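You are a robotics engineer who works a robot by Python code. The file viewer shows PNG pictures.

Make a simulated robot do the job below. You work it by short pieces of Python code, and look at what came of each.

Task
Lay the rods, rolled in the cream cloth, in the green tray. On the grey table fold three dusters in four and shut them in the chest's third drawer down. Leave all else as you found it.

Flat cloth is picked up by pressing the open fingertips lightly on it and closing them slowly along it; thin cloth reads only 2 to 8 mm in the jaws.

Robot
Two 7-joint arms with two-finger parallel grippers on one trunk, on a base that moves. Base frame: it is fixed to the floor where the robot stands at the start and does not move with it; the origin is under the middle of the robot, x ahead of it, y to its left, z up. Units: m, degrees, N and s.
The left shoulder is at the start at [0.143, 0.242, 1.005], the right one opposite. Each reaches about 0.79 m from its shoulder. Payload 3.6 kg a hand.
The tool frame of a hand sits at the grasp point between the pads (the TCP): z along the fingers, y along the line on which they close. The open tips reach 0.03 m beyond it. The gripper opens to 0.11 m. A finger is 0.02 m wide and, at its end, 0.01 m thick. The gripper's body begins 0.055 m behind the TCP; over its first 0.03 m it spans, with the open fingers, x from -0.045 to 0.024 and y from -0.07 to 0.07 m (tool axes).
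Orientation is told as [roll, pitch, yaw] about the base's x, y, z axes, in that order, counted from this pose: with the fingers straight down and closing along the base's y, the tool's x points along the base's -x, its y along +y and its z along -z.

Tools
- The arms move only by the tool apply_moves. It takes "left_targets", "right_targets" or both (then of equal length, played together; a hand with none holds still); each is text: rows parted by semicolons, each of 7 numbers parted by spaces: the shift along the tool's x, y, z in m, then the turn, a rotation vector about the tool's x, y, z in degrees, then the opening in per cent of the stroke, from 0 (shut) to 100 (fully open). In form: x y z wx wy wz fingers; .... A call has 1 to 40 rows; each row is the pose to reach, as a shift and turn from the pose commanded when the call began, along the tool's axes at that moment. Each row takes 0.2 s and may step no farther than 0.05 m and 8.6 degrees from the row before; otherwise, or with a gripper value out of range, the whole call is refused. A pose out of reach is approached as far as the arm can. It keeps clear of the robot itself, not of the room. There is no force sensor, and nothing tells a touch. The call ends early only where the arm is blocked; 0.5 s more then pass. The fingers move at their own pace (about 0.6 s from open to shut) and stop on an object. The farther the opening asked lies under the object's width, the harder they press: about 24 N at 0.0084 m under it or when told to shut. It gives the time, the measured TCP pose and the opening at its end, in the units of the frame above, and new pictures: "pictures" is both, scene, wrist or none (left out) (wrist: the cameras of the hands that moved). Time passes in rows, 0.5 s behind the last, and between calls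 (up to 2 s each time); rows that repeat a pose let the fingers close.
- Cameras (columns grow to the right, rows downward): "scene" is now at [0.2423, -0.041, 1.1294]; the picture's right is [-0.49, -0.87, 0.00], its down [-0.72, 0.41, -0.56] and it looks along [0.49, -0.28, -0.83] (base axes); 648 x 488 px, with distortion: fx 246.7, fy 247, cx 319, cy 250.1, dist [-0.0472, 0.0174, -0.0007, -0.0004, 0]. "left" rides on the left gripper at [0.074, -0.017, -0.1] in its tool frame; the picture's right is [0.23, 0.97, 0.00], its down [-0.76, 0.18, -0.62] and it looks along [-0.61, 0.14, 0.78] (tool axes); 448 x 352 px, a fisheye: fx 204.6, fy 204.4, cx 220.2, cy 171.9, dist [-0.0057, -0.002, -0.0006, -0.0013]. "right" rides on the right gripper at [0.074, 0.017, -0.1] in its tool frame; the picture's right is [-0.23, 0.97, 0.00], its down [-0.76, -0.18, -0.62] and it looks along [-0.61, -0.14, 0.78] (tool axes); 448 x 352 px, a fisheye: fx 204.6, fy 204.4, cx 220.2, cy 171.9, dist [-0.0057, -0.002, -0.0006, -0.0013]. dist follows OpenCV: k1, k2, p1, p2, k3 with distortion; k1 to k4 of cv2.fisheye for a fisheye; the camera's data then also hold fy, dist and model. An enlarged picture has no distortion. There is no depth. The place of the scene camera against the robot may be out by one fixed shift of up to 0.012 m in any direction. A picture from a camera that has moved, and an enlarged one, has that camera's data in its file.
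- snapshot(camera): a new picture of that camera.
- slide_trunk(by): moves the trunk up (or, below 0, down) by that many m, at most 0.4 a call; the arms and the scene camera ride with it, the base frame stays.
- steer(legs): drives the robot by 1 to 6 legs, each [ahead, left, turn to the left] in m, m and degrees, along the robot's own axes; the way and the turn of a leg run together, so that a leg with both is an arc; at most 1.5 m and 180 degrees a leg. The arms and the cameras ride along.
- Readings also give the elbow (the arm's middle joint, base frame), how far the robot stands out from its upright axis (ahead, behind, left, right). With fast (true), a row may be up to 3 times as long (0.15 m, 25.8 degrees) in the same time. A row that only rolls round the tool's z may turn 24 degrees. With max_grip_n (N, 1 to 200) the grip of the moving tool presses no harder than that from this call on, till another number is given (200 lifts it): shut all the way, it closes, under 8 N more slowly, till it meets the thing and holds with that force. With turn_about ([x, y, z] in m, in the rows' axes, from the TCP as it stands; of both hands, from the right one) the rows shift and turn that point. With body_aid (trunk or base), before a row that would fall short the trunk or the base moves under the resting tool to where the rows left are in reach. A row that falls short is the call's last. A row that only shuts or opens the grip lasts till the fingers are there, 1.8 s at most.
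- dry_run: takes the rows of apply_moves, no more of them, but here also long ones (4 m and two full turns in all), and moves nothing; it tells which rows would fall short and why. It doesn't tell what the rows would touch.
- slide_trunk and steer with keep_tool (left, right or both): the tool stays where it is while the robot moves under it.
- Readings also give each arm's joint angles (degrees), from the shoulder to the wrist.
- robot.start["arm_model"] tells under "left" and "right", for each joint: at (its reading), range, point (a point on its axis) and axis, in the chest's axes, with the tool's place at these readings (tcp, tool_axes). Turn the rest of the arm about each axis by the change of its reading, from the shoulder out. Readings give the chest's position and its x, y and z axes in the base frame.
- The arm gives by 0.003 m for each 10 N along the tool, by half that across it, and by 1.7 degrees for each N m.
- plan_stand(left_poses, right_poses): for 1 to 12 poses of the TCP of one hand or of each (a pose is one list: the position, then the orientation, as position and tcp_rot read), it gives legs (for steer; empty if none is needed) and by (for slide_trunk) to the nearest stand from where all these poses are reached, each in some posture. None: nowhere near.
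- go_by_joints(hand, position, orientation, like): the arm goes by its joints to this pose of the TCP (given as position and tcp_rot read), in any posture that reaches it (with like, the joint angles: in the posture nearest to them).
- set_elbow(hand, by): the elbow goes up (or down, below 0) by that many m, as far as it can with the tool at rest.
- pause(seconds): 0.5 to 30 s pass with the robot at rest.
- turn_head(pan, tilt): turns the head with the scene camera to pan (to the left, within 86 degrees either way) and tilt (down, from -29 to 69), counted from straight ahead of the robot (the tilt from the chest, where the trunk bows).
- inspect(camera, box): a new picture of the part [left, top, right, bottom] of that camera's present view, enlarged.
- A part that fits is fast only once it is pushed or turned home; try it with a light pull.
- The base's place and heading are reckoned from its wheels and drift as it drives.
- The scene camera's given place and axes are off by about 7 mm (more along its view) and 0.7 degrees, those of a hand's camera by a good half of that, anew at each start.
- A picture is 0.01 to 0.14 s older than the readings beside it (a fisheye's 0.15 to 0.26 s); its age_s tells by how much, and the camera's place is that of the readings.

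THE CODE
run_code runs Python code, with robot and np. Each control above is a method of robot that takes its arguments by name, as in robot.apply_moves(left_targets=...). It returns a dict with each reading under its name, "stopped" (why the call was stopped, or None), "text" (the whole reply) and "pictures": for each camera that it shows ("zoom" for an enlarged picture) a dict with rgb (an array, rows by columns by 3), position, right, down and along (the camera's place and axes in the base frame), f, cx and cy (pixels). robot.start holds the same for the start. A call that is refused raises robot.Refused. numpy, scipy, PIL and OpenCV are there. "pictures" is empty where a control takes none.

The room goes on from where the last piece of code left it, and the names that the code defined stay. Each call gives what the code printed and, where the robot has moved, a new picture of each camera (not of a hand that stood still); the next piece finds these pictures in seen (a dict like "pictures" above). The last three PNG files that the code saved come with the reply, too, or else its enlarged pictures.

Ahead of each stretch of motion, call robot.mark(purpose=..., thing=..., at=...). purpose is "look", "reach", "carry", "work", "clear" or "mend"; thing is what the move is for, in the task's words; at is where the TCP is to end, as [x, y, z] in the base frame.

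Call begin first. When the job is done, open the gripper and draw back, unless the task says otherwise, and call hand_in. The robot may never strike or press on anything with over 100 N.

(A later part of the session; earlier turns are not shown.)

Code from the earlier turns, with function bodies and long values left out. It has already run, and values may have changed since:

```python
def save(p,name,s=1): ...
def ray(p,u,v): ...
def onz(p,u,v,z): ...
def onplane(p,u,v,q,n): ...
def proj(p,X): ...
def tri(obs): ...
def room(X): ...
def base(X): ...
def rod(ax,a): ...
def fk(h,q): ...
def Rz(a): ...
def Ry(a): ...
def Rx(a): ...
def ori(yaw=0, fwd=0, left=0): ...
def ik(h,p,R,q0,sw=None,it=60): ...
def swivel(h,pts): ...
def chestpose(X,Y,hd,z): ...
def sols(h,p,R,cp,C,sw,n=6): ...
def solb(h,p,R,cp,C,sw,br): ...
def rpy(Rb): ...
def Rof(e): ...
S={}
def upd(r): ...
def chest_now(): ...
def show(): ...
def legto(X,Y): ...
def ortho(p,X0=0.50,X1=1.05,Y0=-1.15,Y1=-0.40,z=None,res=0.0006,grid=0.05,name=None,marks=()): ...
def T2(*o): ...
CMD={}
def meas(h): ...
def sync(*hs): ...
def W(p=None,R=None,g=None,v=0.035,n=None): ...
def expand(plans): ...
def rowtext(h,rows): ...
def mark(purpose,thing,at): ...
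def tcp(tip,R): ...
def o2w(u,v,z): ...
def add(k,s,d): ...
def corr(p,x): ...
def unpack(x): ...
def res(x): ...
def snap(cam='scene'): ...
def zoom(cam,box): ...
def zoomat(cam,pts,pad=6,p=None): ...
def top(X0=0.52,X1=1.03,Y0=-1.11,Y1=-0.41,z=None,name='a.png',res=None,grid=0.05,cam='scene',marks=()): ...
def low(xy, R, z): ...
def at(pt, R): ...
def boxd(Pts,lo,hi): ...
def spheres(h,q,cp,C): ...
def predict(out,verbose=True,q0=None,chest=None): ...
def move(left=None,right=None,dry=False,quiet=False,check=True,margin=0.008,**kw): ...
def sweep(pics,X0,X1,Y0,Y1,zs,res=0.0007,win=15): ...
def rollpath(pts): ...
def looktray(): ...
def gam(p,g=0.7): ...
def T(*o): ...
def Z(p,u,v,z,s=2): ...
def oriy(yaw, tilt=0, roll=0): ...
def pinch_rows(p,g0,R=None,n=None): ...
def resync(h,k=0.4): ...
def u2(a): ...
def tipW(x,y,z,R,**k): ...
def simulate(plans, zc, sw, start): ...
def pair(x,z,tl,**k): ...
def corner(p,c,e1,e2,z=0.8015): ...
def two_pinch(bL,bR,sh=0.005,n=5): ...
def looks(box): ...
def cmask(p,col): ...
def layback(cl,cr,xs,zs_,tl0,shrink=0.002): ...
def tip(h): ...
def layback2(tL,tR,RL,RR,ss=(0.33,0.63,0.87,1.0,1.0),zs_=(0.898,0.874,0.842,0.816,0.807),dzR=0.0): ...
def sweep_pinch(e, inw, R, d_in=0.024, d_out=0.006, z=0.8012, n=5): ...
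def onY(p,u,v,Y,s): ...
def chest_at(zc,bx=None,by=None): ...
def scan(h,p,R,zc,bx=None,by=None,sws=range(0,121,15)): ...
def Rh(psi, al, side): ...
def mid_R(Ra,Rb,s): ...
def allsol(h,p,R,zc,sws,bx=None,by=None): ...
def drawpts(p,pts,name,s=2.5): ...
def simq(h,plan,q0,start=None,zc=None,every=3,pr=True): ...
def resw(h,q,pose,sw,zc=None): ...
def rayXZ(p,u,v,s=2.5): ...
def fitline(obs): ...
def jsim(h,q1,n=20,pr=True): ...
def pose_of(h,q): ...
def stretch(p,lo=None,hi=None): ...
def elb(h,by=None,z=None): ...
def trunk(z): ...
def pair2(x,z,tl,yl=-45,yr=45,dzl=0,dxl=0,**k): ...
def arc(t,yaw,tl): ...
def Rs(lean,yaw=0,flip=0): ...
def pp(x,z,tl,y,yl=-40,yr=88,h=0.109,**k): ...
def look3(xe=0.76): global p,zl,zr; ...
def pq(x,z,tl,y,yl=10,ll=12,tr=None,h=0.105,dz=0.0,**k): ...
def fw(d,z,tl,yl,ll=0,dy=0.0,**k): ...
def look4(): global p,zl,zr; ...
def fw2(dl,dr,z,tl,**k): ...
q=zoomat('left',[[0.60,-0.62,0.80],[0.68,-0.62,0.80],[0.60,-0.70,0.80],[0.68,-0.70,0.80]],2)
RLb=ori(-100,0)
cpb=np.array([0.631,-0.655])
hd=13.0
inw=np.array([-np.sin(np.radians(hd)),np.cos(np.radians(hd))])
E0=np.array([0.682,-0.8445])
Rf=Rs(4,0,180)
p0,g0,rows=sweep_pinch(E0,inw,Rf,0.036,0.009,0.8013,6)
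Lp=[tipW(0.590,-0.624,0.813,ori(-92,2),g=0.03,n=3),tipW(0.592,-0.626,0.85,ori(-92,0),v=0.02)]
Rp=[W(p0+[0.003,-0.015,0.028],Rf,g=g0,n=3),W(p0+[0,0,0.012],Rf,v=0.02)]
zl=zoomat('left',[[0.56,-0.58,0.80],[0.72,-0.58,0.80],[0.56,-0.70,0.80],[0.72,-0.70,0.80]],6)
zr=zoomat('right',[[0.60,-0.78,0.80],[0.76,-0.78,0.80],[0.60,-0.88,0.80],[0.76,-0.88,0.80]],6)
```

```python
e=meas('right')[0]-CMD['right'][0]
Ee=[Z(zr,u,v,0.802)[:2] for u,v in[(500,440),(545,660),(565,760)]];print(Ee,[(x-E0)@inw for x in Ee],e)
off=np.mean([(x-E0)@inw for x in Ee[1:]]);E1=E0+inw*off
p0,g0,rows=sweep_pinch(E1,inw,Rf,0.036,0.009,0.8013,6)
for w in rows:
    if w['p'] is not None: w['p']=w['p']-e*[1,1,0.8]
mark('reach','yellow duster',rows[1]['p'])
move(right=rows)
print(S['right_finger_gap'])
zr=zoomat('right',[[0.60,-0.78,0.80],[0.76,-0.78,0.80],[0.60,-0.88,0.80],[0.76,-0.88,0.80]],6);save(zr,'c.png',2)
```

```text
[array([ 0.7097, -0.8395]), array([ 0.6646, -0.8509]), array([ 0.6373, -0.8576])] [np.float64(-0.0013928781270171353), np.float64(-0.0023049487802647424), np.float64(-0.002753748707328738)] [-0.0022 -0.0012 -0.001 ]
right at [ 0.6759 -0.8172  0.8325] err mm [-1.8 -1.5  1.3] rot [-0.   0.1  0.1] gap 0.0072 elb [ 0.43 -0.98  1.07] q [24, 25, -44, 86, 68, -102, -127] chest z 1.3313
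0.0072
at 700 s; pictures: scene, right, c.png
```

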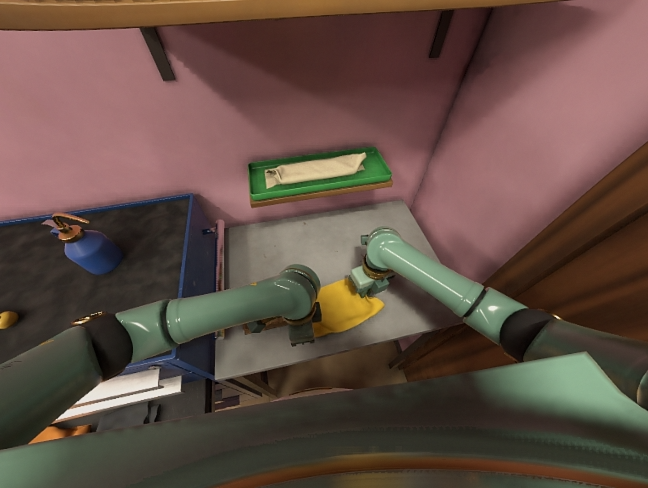

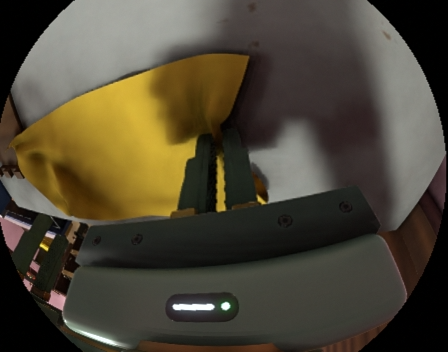

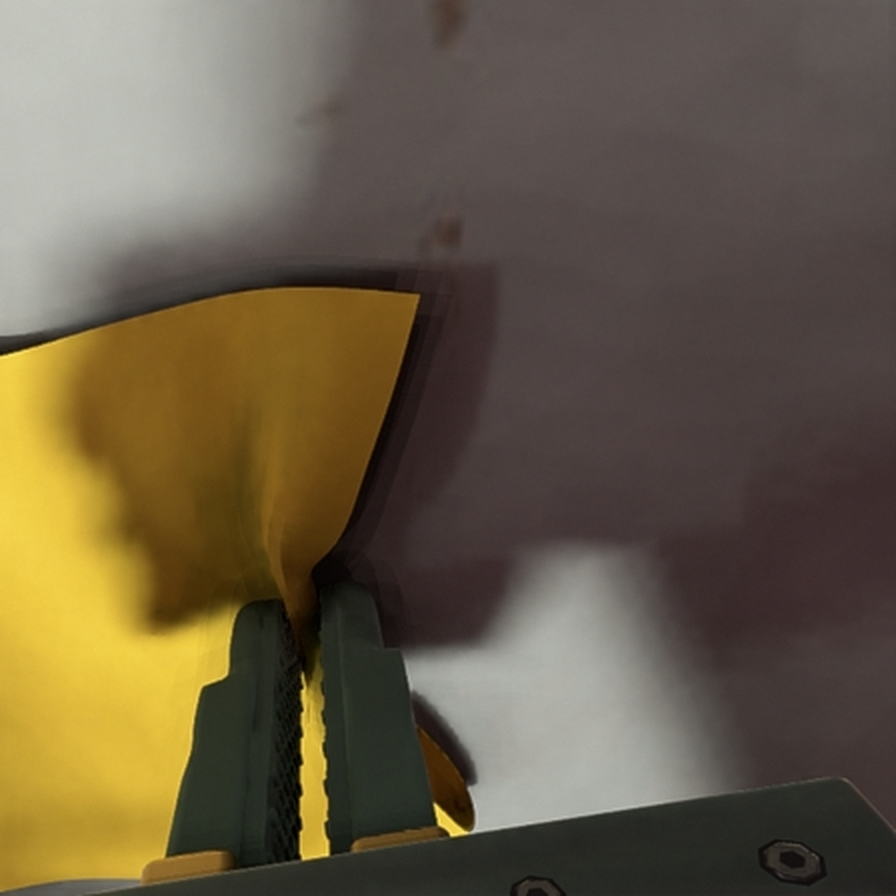

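```python
t0=tip('right');Rd=Rz(8)@ori(180,0,8)
mark('mend','yellow duster',t0+[0.016,-0.058,0.04])
move(right=[tipW(*(t0+[0.002,-0.008,0.008]),Rf,v=0.01),tipW(*(t0+[0.014,-0.058,0.008]),Rd,v=0.015)])
zl=zoomat('left',[[0.56,-0.60,0.80],[0.74,-0.60,0.80],[0.56,-0.74,0.80],[0.74,-0.74,0.80]],6);save(zl,'b.png',2)
pt=top(0.55,0.80,-0.95,-0.57,z=0.808,name='a.png',grid=0.025)
```

```text
right at [ 0.6925 -0.8766  0.8386] err mm [ 0.6 -0.9 -0.4] rot [ 0.  -0.   0.2] gap 0.007 elb [ 0.43 -1.01  1.08] q [24, 31, -39, 84, 75, -98, -134] chest z 1.3313
a.png X=0.800-v*0.000304 Y=-0.570-u*0.000304
at 702 s; pictures: scene, right, b.png, a.png
```

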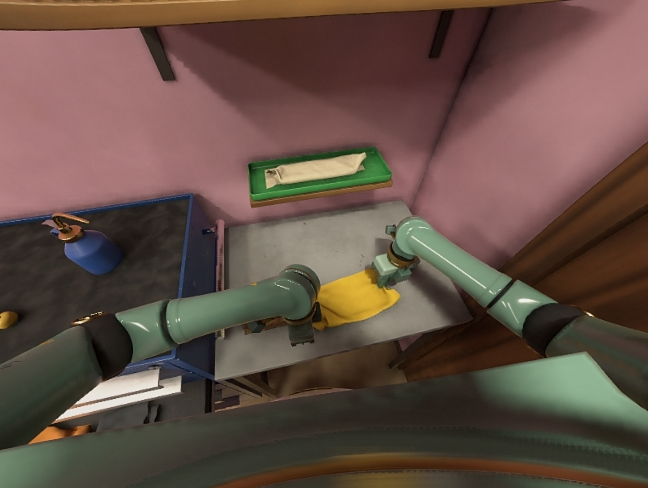

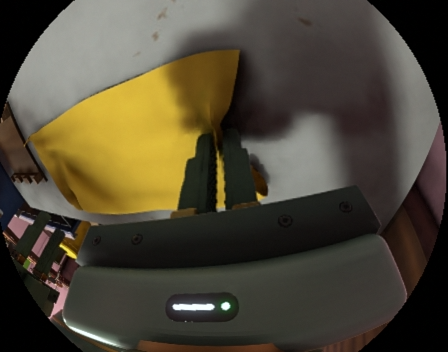

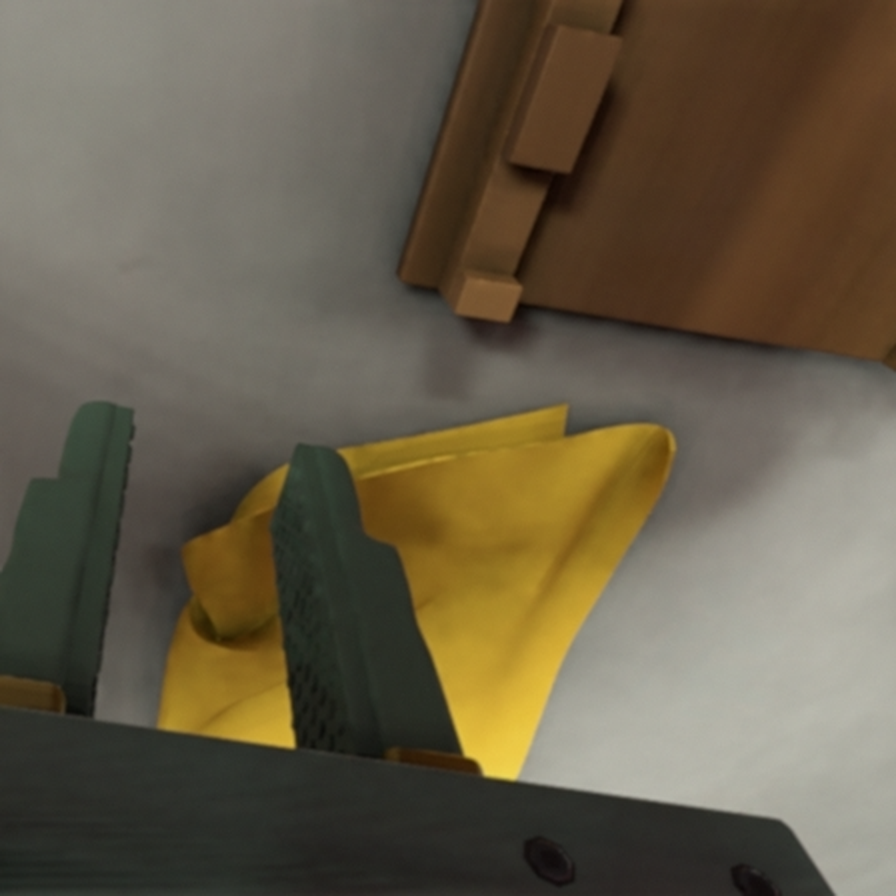

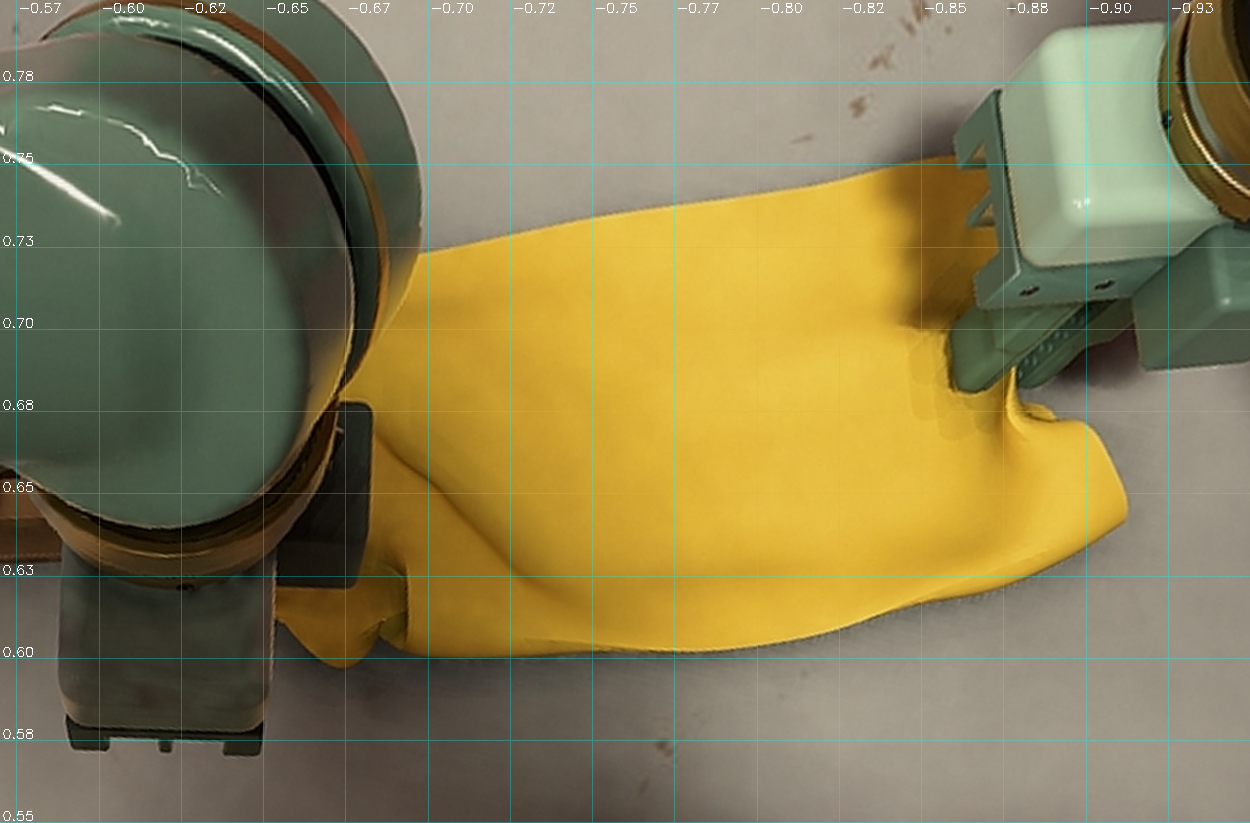

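```python
q2=zoomat('scene',[[0.575,-0.63,0.80],[0.66,-0.63,0.80],[0.575,-0.73,0.80],[0.66,-0.73,0.80]],2);save(q2,'a.png',1.5)
q=zoomat('left',[[0.58,-0.64,0.80],[0.65,-0.64,0.80],[0.58,-0.72,0.80],[0.65,-0.72,0.80]],2);save(q,'b.png',2)
q3=zoomat('right',[[0.57,-0.62,0.80],[0.70,-0.62,0.80],[0.57,-0.72,0.80],[0.70,-0.72,0.80]],8);save(q3,'c.png',2)
print(Z(zl,568,404,0.802),Z(zl,670,430,0.812))
```

```text
[ 0.6845 -0.6187  0.802 ] [ 0.7062 -0.6166  0.812 ]
at 702 s; pictures: a.png, b.png, c.png
```

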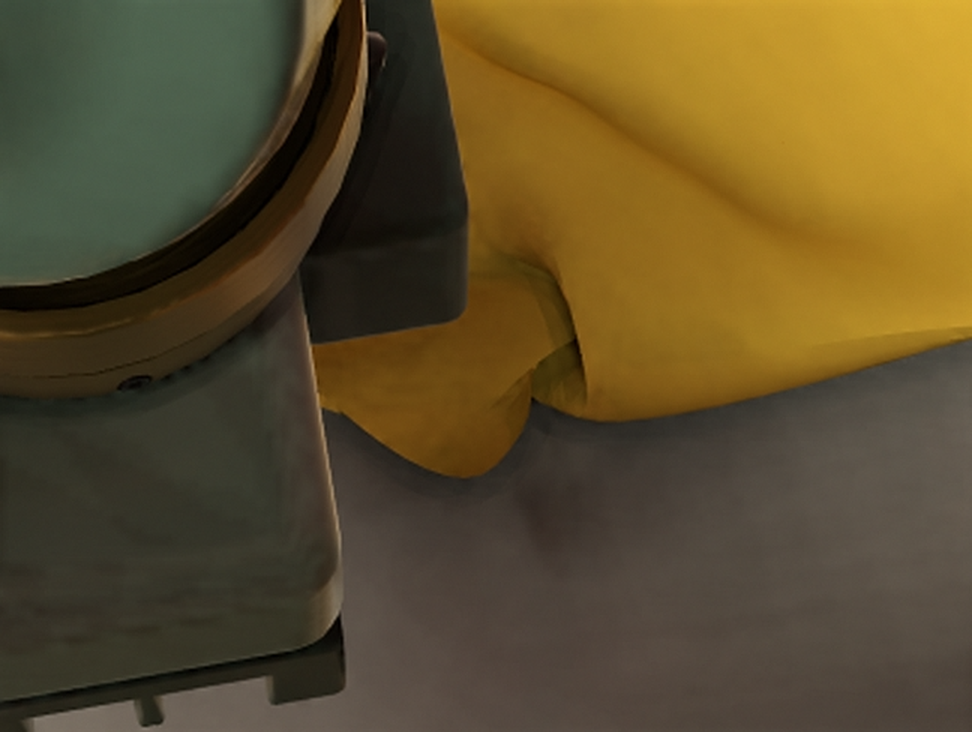

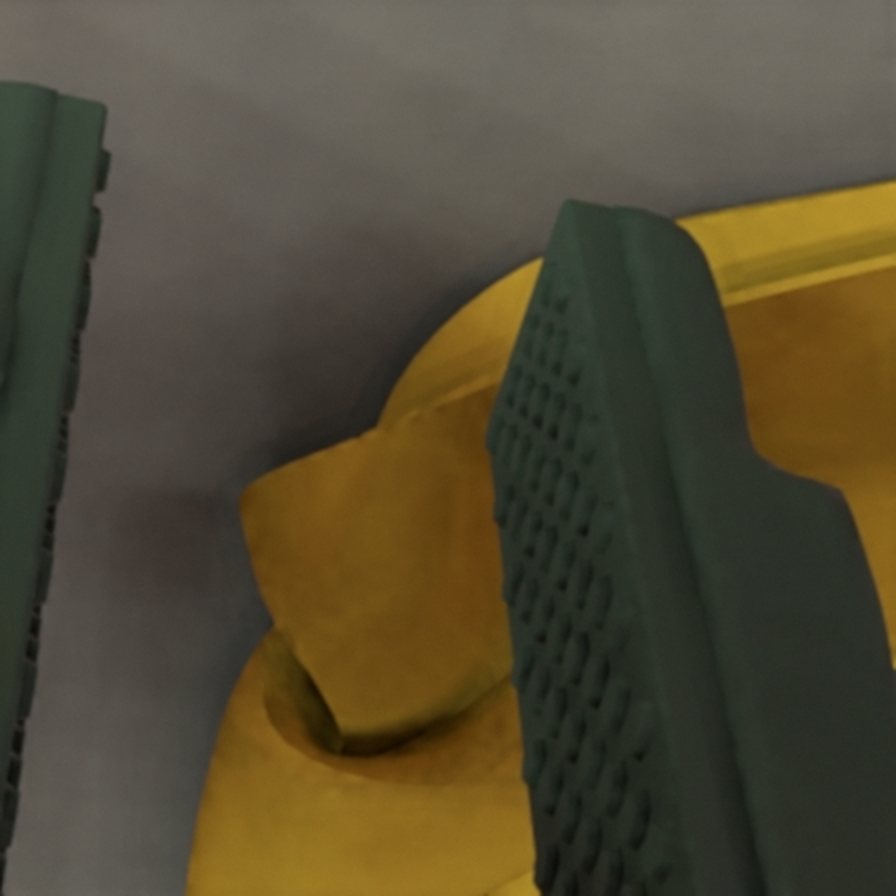

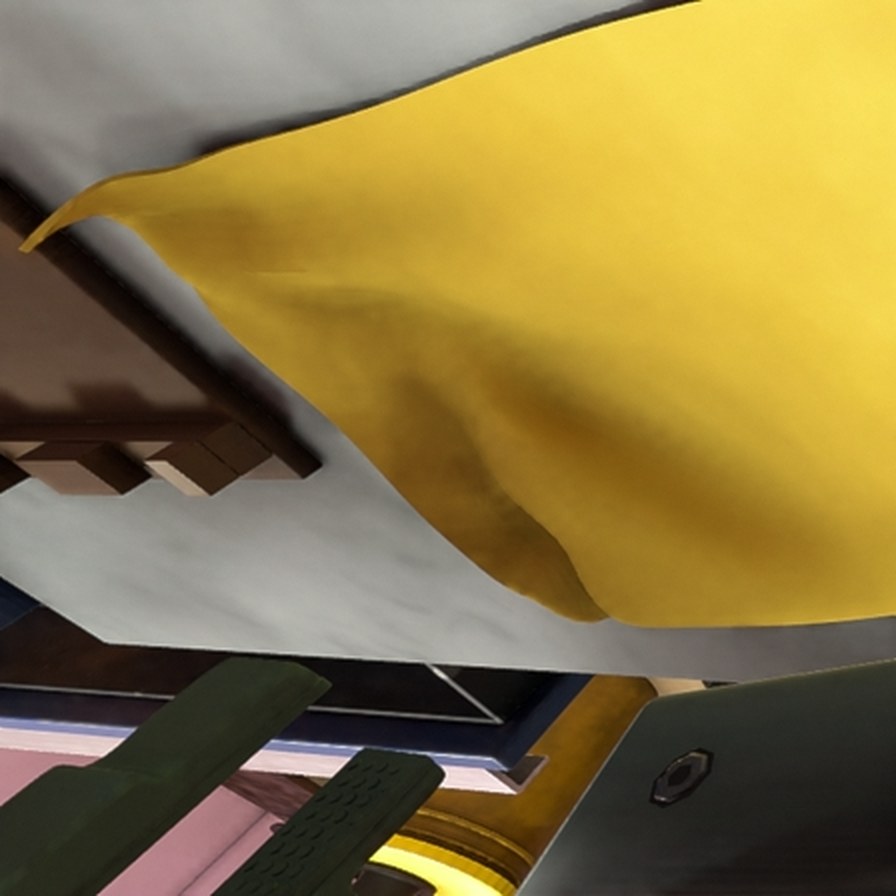

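```python
nose,er=T((q2,470,477,1.5),(q,243,495,2));print(nose,er,tip('right'))
RLb=ori(-95,0);cpb=nose[:2]+[0.006,0.003]
print(cpb,np.linalg.norm(cpb+[0.004,0]-tip('right')[:2]))
mark('mend','yellow duster',[cpb[0],cpb[1],0.835])
move(left=[tipW(cpb[0],cpb[1]+0.008,0.832,RLb,g=0.028,v=0.022),tipW(*cpb,0.805,RLb,v=0.014),tipW(cpb[0]+0.004,cpb[1],0.8045,RLb,g=0.005,n=4),W(g=0.0,n=1),W(n=1)])
zl=zoomat('left',[[0.56,-0.60,0.80],[0.74,-0.60,0.80],[0.56,-0.74,0.80],[0.74,-0.74,0.80]],6);save(zl,'b.png',2)
```

```text
[ 0.596  -0.6732  0.8115] [0.0001, 0.0001] [ 0.6913 -0.8717  0.8093]
[ 0.602  -0.6702] 0.21873368768843995
left at [ 0.606  -0.6711  0.8337] err mm [-0.1 -0.9 -0.8] rot [ 0.2 -0.2  0.2] gap 0.0032 elb [ 0.54 -0.39  1.08] q [41, 4, -85, 80, 69, -99, 16] chest z 1.3313
at 704 s; pictures: scene, left, b.png
```

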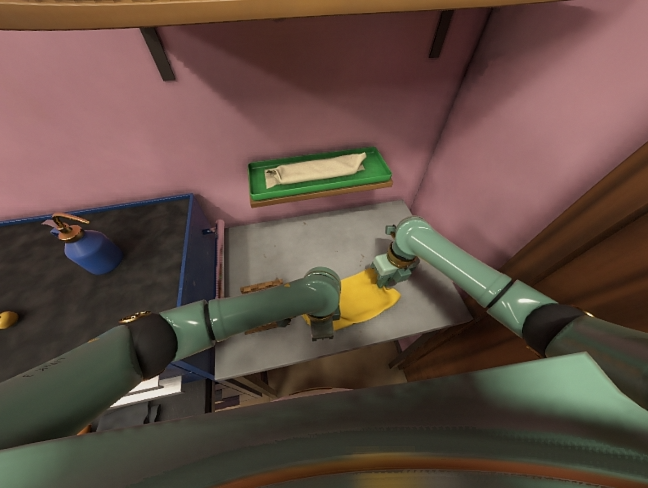

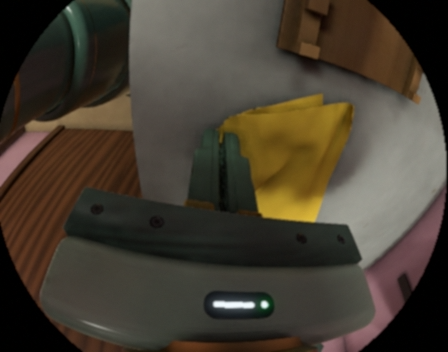

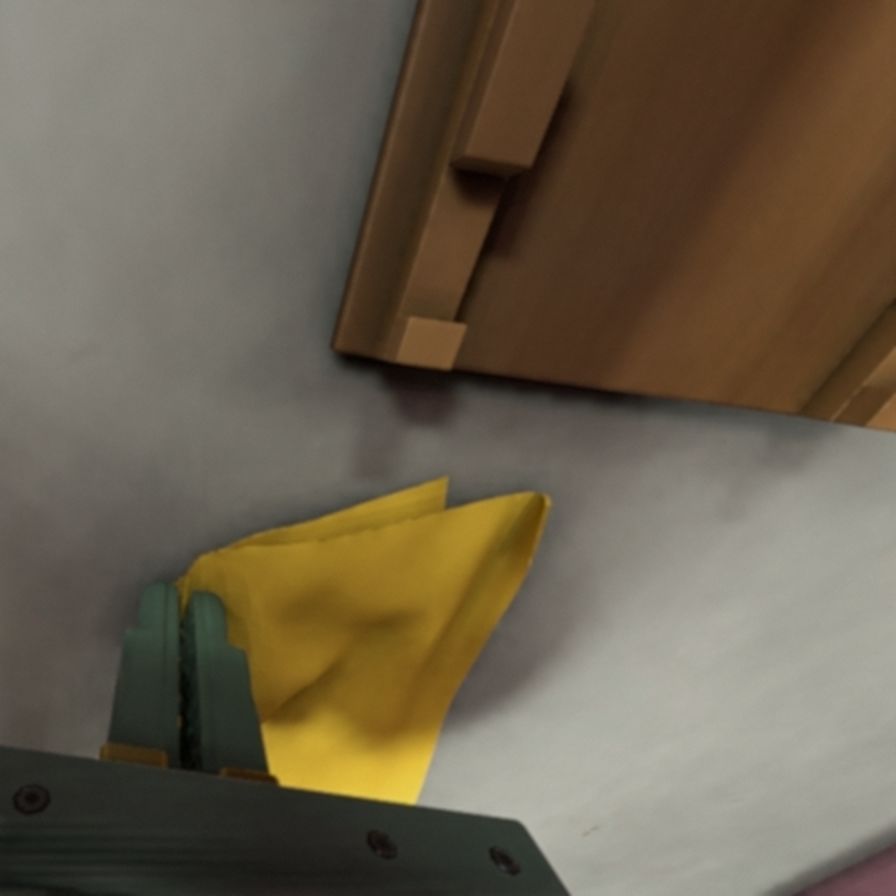

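```python
mark('mend','yellow duster',[0.592,-0.651,0.842])
move(left=[tipW(0.601,-0.664,0.812,RLb,v=0.008),tipW(0.591,-0.651,0.812,ori(-88,6),v=0.008)])
zl=zoomat('left',[[0.56,-0.60,0.80],[0.74,-0.60,0.80],[0.56,-0.74,0.80],[0.74,-0.74,0.80]],6);save(zl,'b.png',2)
q3=zoomat('right',[[0.57,-0.62,0.80],[0.72,-0.62,0.80],[0.57,-0.80,0.80],[0.72,-0.80,0.80]],8);save(q3,'c.png',2)
pt=top(0.55,0.80,-0.95,-0.57,z=0.808,name='a.png',grid=0.025)
```

```text
left at [ 0.5885 -0.649   0.8422] err mm [0.7 2.  0.4] rot [-0.1 -0.1 -0.1] gap 0.0032 elb [ 0.53 -0.37  1.07] q [38, 9, -86, 91, 62, -103, 30] chest z 1.3313
a.png X=0.800-v*0.000304 Y=-0.570-u*0.000304
at 705 s; pictures: scene, left, b.png, c.png, a.png
```

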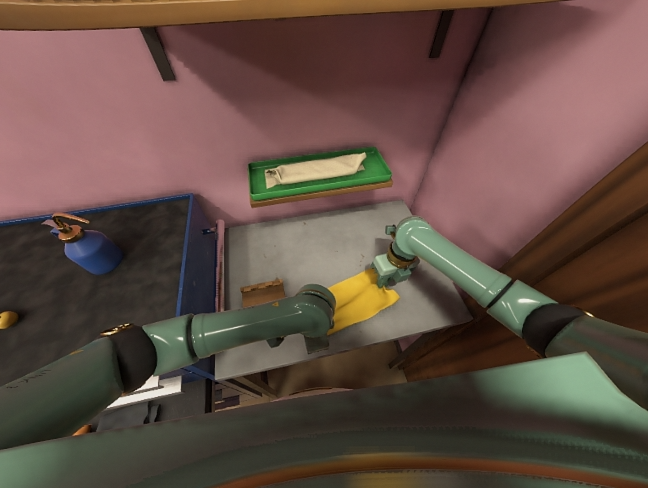

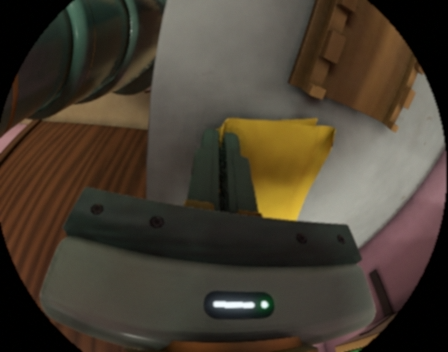

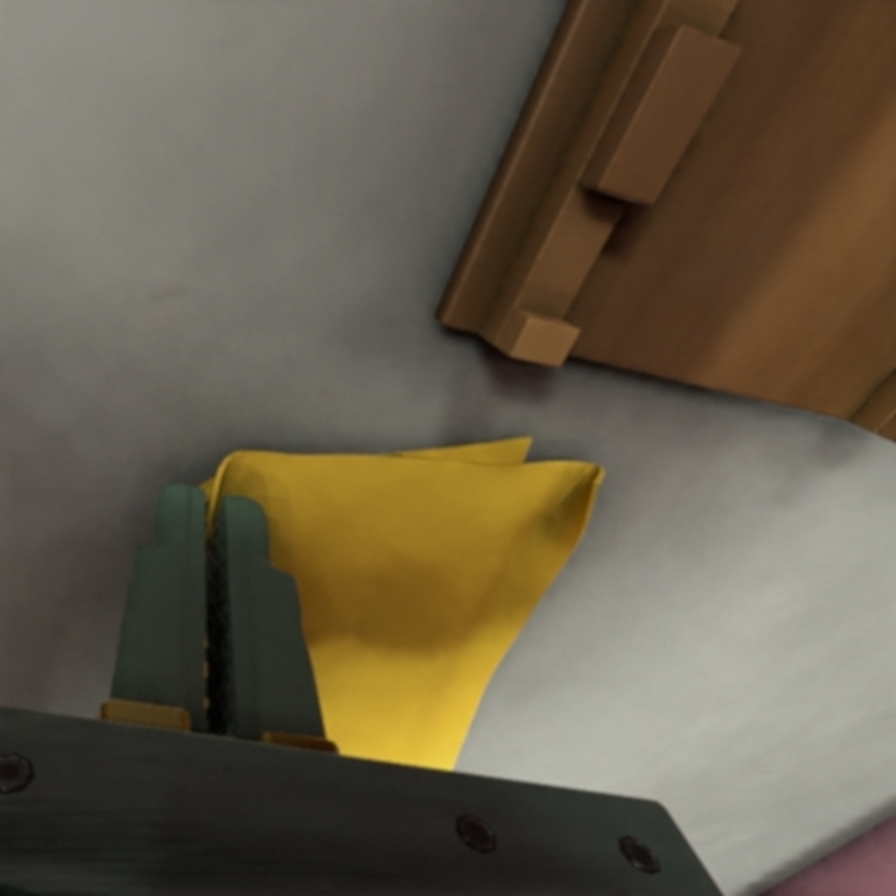

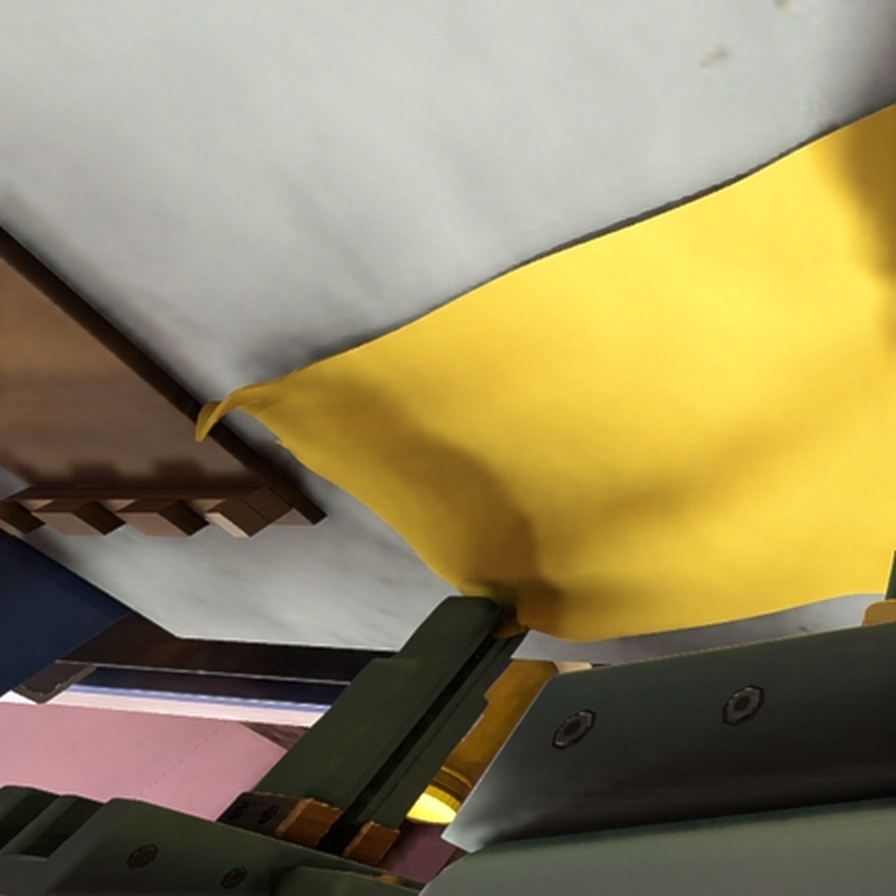

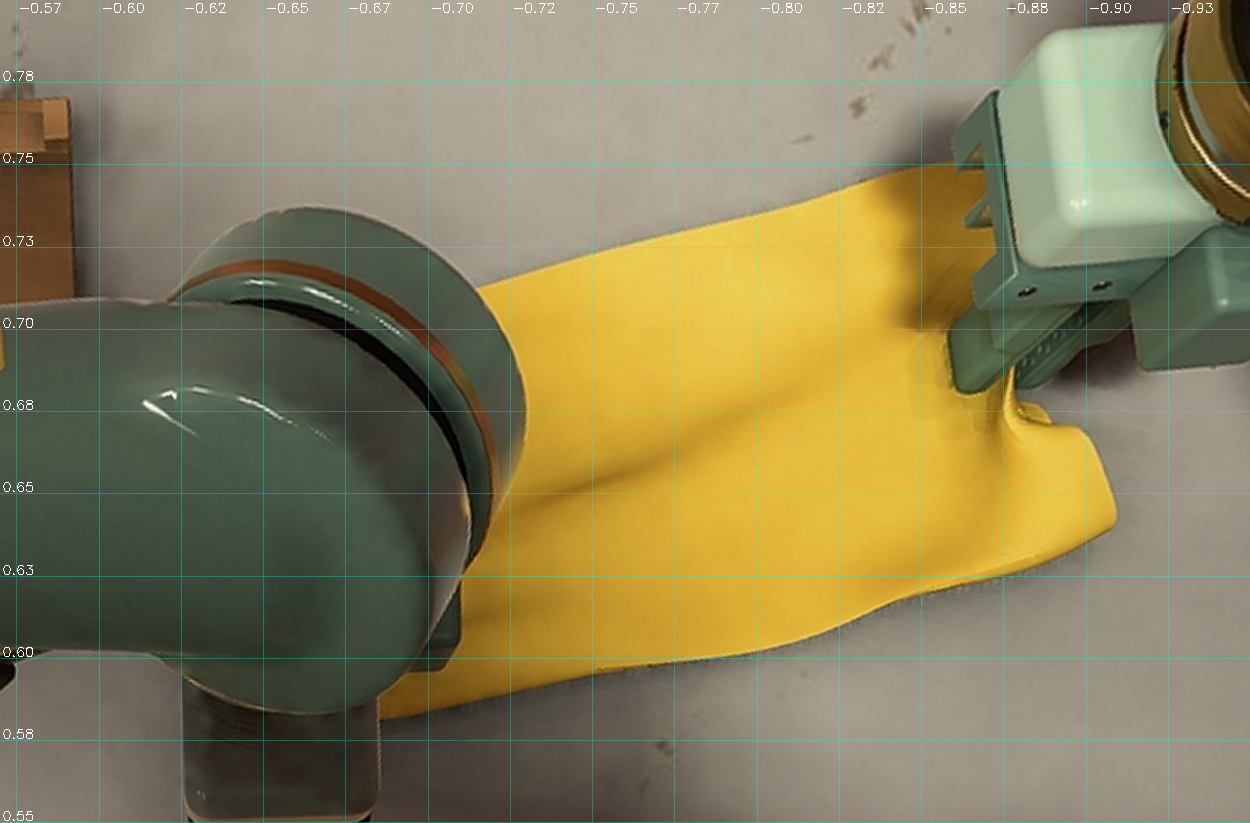

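```python
mark('clear','yellow duster',[0.59,-0.50,0.965])
move(left=[tipW(0.590,-0.649,0.809,ori(-88,6),n=1),tipW(0.577,-0.647,0.8095,ori(-88,4),g=0.03,n=3),tipW(0.563,-0.645,0.811,ori(-88,3),n=2),tipW(0.562,-0.635,0.86,ori(-80,3),v=0.03),tipW(0.575,-0.57,0.915,ori(-55,4),v=0.035),tipW(0.59,-0.50,0.935,ori(-30,4),v=0.035)])
pt=top(0.53,0.78,-0.95,-0.57,z=0.806,name='a.png',grid=0.025)
```

```text
left at [ 0.589  -0.5007  0.9624] err mm [ 1.1 -0.7 -2.5] rot [0.1 0.1 0.1] gap 0.0302 elb [ 0.52 -0.22  1.13] q [40, 38, -73, 128, 85, -123, 96] chest z 1.3318
a.png X=0.780-v*0.000304 Y=-0.570-u*0.000304
at 709 s; pictures: scene, left, a.png
```

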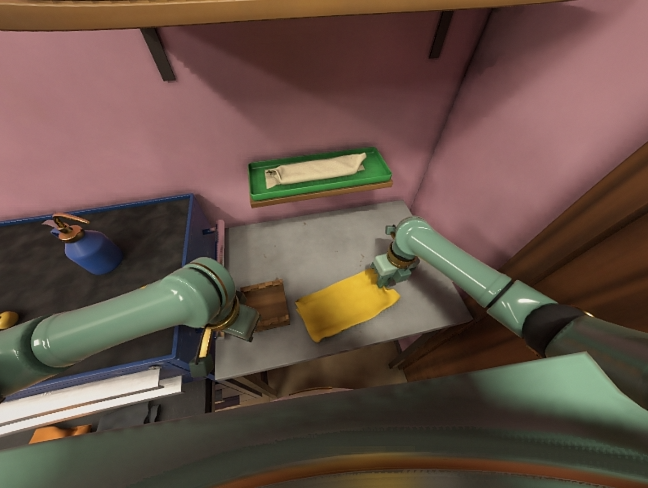

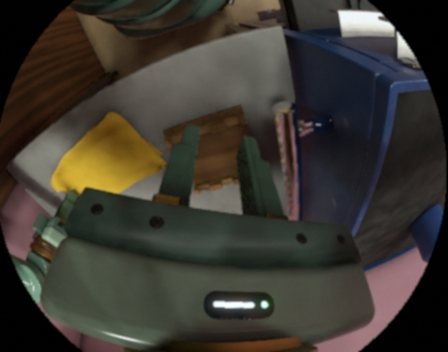

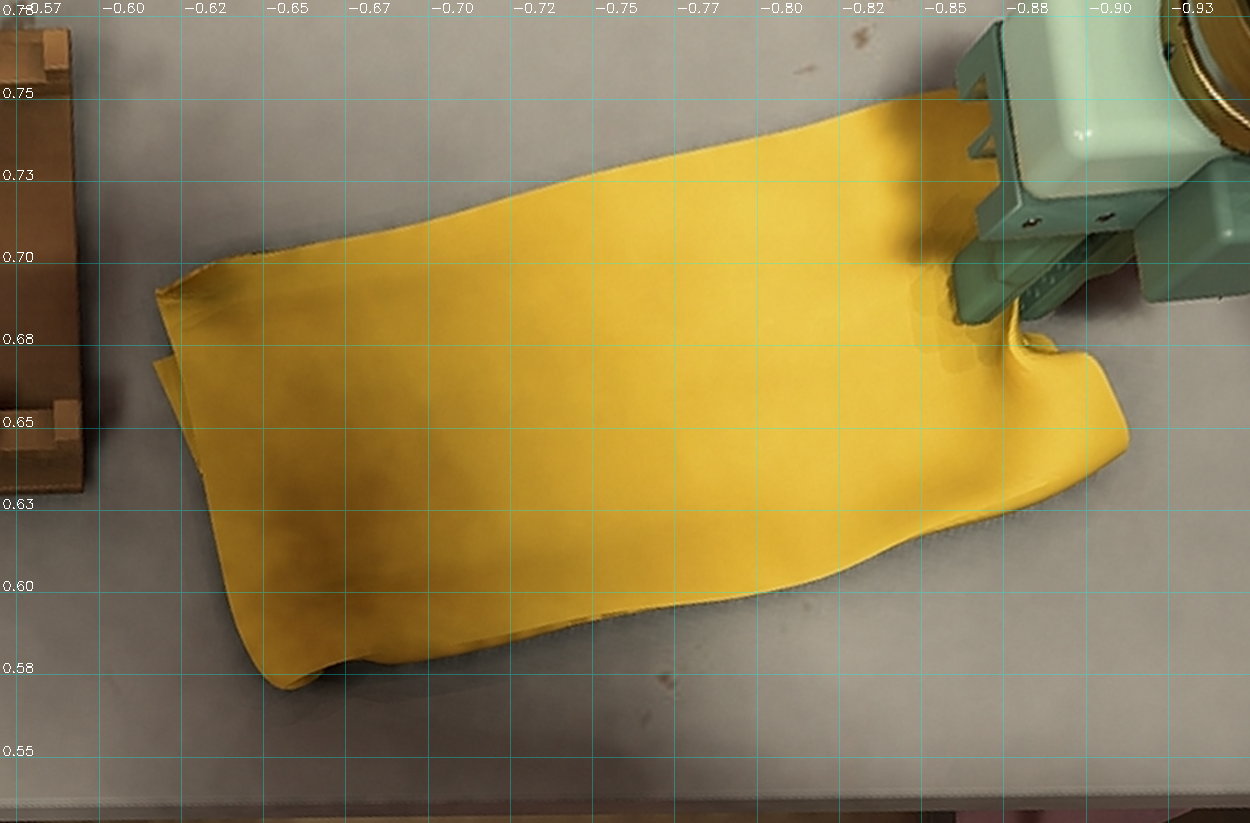

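```python
hd=13.0;inw=np.array([-np.sin(np.radians(hd)),np.cos(np.radians(hd))]);acr=np.array([inw[1],-inw[0]])
M=np.array([0.6335,-0.632])
print((tip('right')[:2]-M)@inw,(tip('right')[:2]-M)@acr)
def f2(d,z,lean,a=0.0,**k): return tipW(*(M-d*inw+a*acr),z,Rs(lean,0,180),**k)
arc=[f2(0.238,0.832,3,0.002,v=0.02),f2(0.215,0.861,-3,0.002,v=0.02),f2(0.177,0.888,-10,0.001,v=0.02),f2(0.127,0.897,-17,v=0.02),f2(0.077,0.876,-23,v=0.02),f2(0.044,0.845,-25,v=0.02)]
move(right=arc+[f2(0.03,0.819,-25),f2(0.014,0.816,-12,g=0.036),f2(-0.007,0.8135,-2)],dry=True)
```

```text
-0.2465115269691609 0.002414661175596055
 pred right 21 rows bad [] elbow [ 0.43 -1.01  1.07] [ 0.49 -0.82  1.08] q [25, -3, -75, 71, 63, -152, -131] [35, 31, -41, 101, 82, -102, -72]
  tight {('arm', 'arm'): (-0.008, '', 16)}
  right hand would fall short: row 17 (row 17: the arm would meet the other arm; short by 0.03 m and 0.0 degrees; another posture of the arm reaches the last pose; with body_aid the robot looks for a place from which the rows are in reach)
at 709 s; pictures: scene
```

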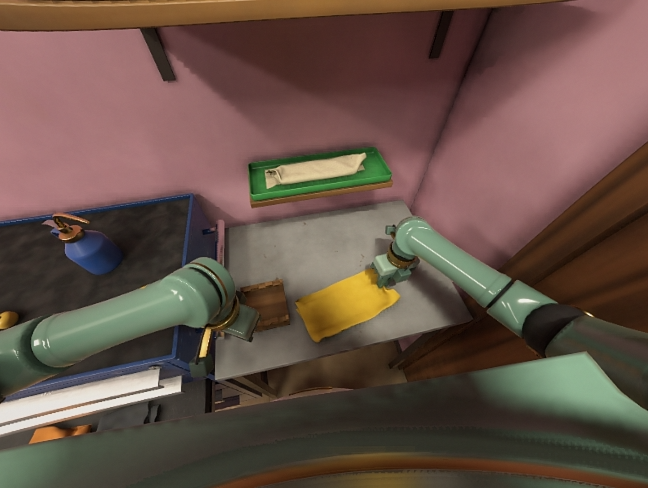

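```python
arc=[f2(0.238,0.832,3,0.002,v=0.02),f2(0.215,0.861,-3,0.002,v=0.02),f2(0.177,0.888,-9,0.001,v=0.02),f2(0.127,0.897,-15,v=0.02),f2(0.077,0.876,-20,v=0.02),f2(0.044,0.845,-22,v=0.02)]
endp=[f2(0.03,0.819,-22),f2(0.014,0.816,-11,g=0.036),f2(-0.007,0.8135,-2)]
for lp in[(0.59,-0.475,0.935,-30,4,-8),(0.585,-0.47,0.935,-45,4,-6),(0.57,-0.48,0.935,-45,4,-8)]:
    print(lp);move(left=[None,None,tipW(*lp[:3],ori(*lp[3:]))],right=arc+endp,dry=True)
```

```text
(0.59, -0.475, 0.935, -30, 4, -8)
 pred left 21 rows bad [] elbow [ 0.49 -0.22  1.13] [ 0.52 -0.17  1.14] q [33, 38, -73, 129, 79, -123, 80] [40, 48, -65, 132, 86, -106, 96]
 pred right 21 rows bad [] elbow [ 0.43 -1.01  1.07] [ 0.49 -0.83  1.08] q [25, -2, -73, 74, 62, -148, -131] [34, 31, -41, 101, 82, -102, -75]
  tight {('arm', 'arm'): (0.022, '', 16)}
  every row is in reach
(0.585, -0.47, 0.935, -45, 4, -6)
 pred left 21 rows bad [] elbow [ 0.49 -0.22  1.13] [ 0.52 -0.17  1.14] q [35, 38, -73, 129, 79, -123, 68] [40, 48, -68, 133, 86, -108, 96]
 pred right 21 rows bad [] elbow [ 0.43 -1.01  1.07] [ 0.49 -0.83  1.08] q [25, -2, -73, 74, 62, -148, -131] [34, 31, -41, 101, 82, -102, -75]
  every row is in reach
(0.57, -0.48, 0.935, -45, 4, -8)
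 pred left 21 rows bad [] elbow [ 0.48 -0.22  1.13] [ 0.52 -0.17  1.14] q [33, 38, -73, 129, 77, -123, 69] [40, 48, -68, 135, 86, -107, 96]
 pred right 21 rows bad [] elbow [ 0.43 -1.01  1.07] [ 0.49 -0.83  1.08] q [25, -2, -73, 74, 62, -148, -131] [34, 31, -41, 101, 82, -102, -75]
  every row is in reach
at 709 s; pictures: scene
```

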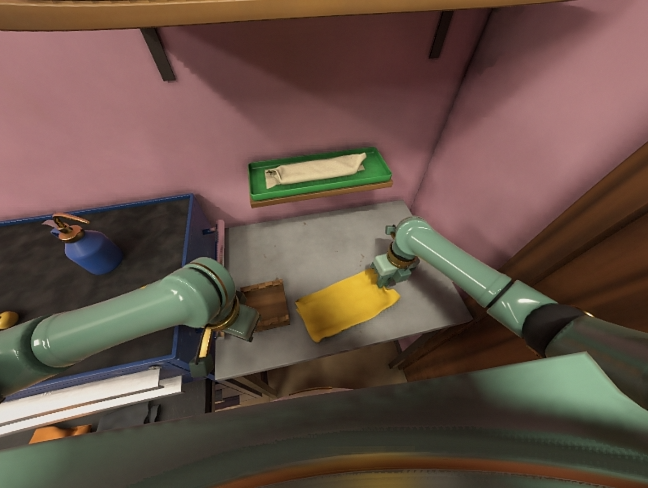

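```python
mark('work','yellow duster',arc[-1]['p'])
move(left=[None,None,tipW(0.585,-0.47,0.935,ori(-45,4,-6))],right=arc)
zr=zoomat('right',[[0.56,-0.60,0.80],[0.74,-0.60,0.80],[0.56,-0.80,0.80],[0.74,-0.80,0.80]],6);save(zr,'c.png',2)
zl=zoomat('left',[[0.55,-0.60,0.80],[0.74,-0.60,0.80],[0.55,-0.80,0.80],[0.74,-0.80,0.80]],6);save(zl,'b.png',2)
pt=top(0.53,0.78,-0.90,-0.57,z=0.806,name='a.png',grid=0.025)
```

```text
left at [ 0.5841 -0.4671  0.9628] err mm [ 1.2 -0.3 -2. ] rot [ 0.2 -0.3 -0.2] gap 0.0302 elb [ 0.49 -0.17  1.14] q [34, 48, -67, 133, 79, -109, 68] chest z 1.3316
right at [ 0.6397 -0.6638  0.8728] err mm [-1.2  0.1 -0. ] rot [-0.   0.2 -0. ] gap 0.0067 elb [ 0.49 -0.85  1.07] q [35, 2, -72, 81, 70, -139, -77] chest z 1.3316
a.png X=0.780-v*0.000264 Y=-0.570-u*0.000264
at 713 s; pictures: scene, right, left, c.png, b.png, a.png
```

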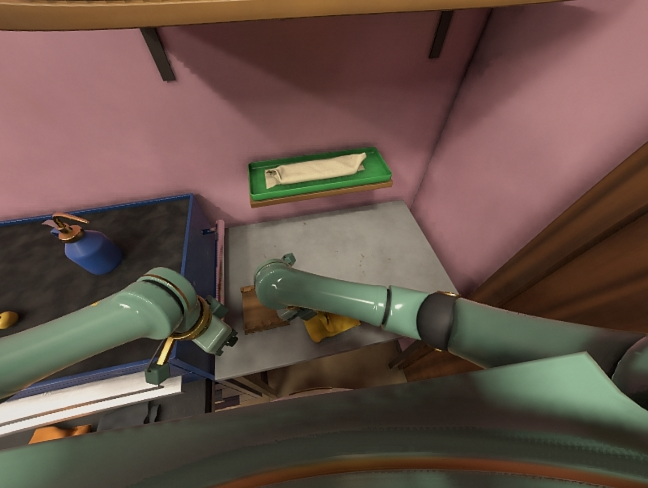

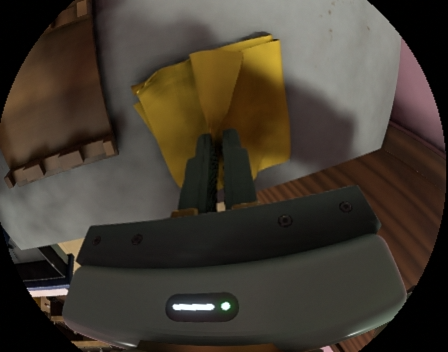

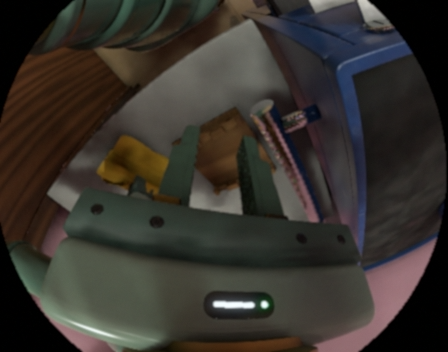

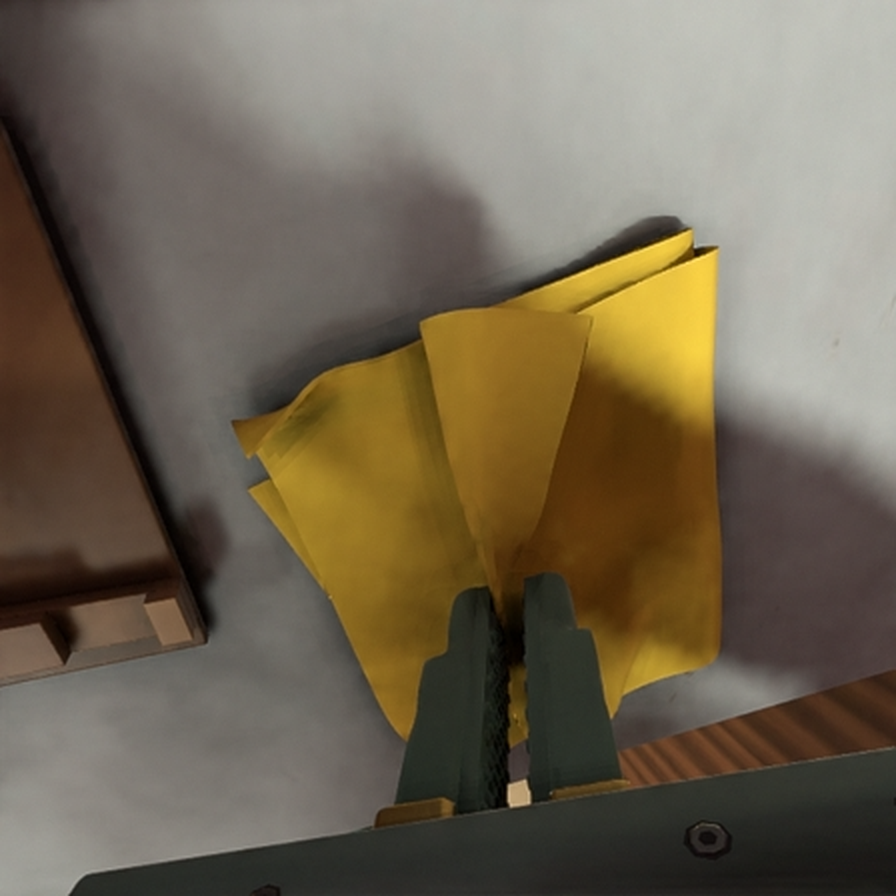

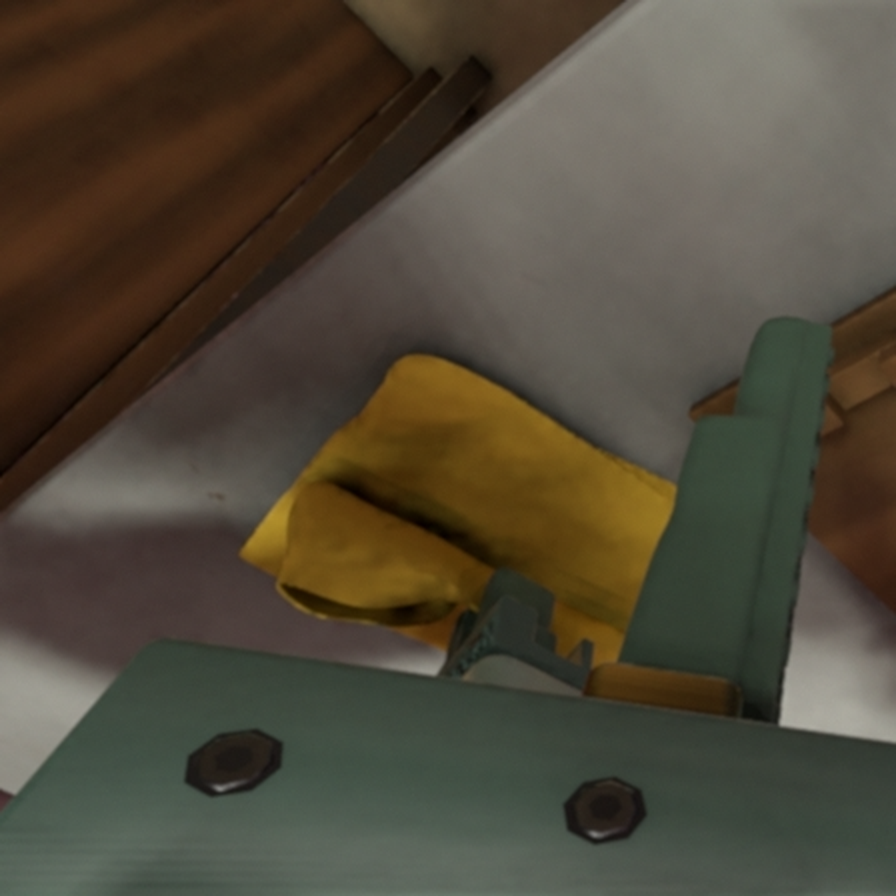

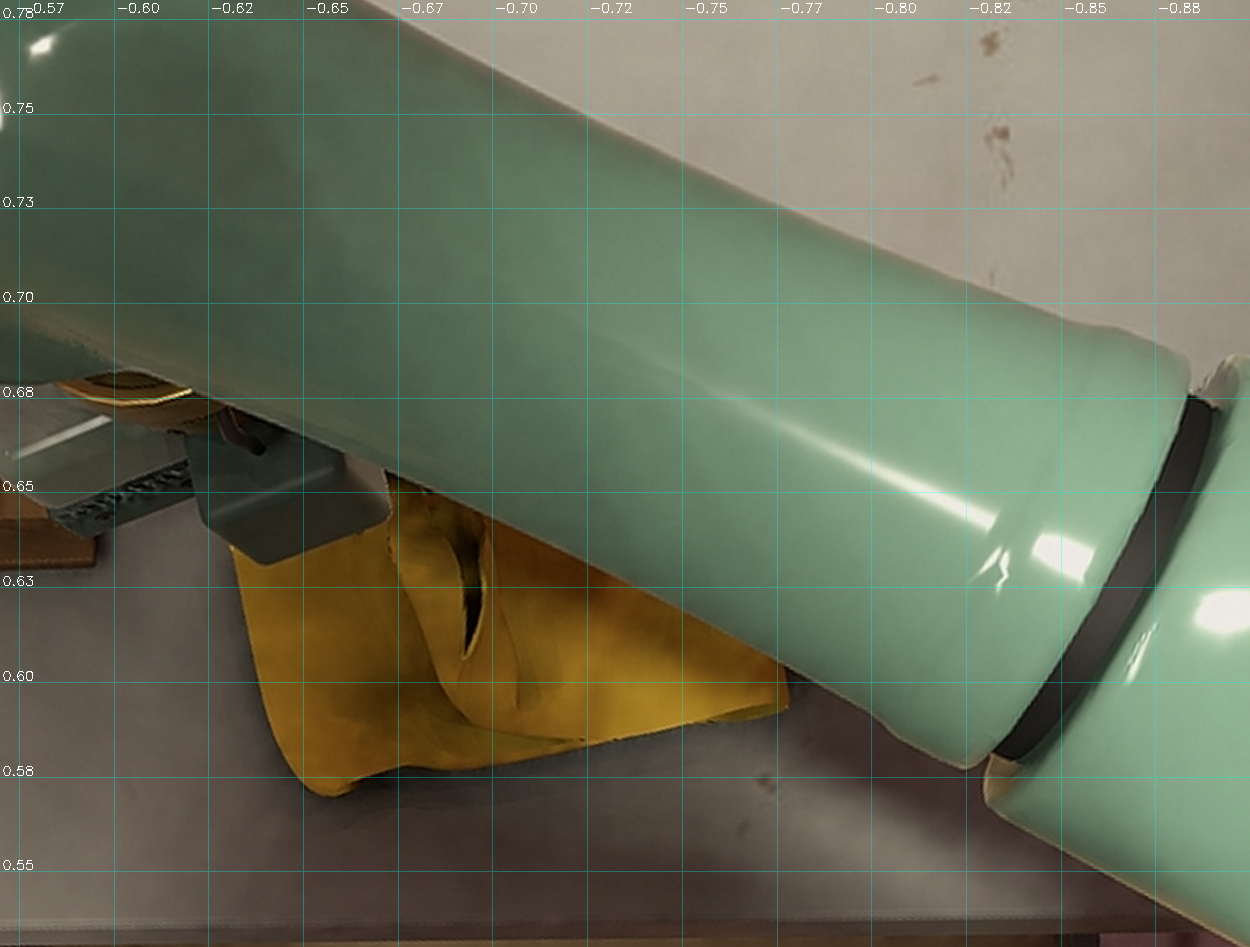

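```python
mark('work','yellow duster',f2(0.027,0.819,-25)['p'])
move(right=[f2(0.027,0.819,-25,v=0.012)])
zr=zoomat('right',[[0.56,-0.60,0.80],[0.74,-0.60,0.80],[0.56,-0.80,0.80],[0.74,-0.80,0.80]],6);save(zr,'c.png',2)
zl=zoomat('left',[[0.55,-0.60,0.80],[0.74,-0.60,0.80],[0.55,-0.80,0.80],[0.74,-0.80,0.80]],6);save(zl,'b.png',2)
pt=top(0.53,0.78,-0.90,-0.57,z=0.806,name='a.png',grid=0.025)
```

```text
tight {('arm', 'arm'): (0.024, '', 2)}
right at [ 0.6368 -0.6453  0.8443] err mm [ 0.1  0.7 -1.9] rot [-0.4  0.2 -0.2] gap 0.0067 elb [ 0.49 -0.82  1.07] q [35, -4, -76, 70, 64, -131, -80] chest z 1.331
a.png X=0.780-v*0.000264 Y=-0.570-u*0.000264
at 714 s; pictures: scene, right, c.png, b.png, a.png
```

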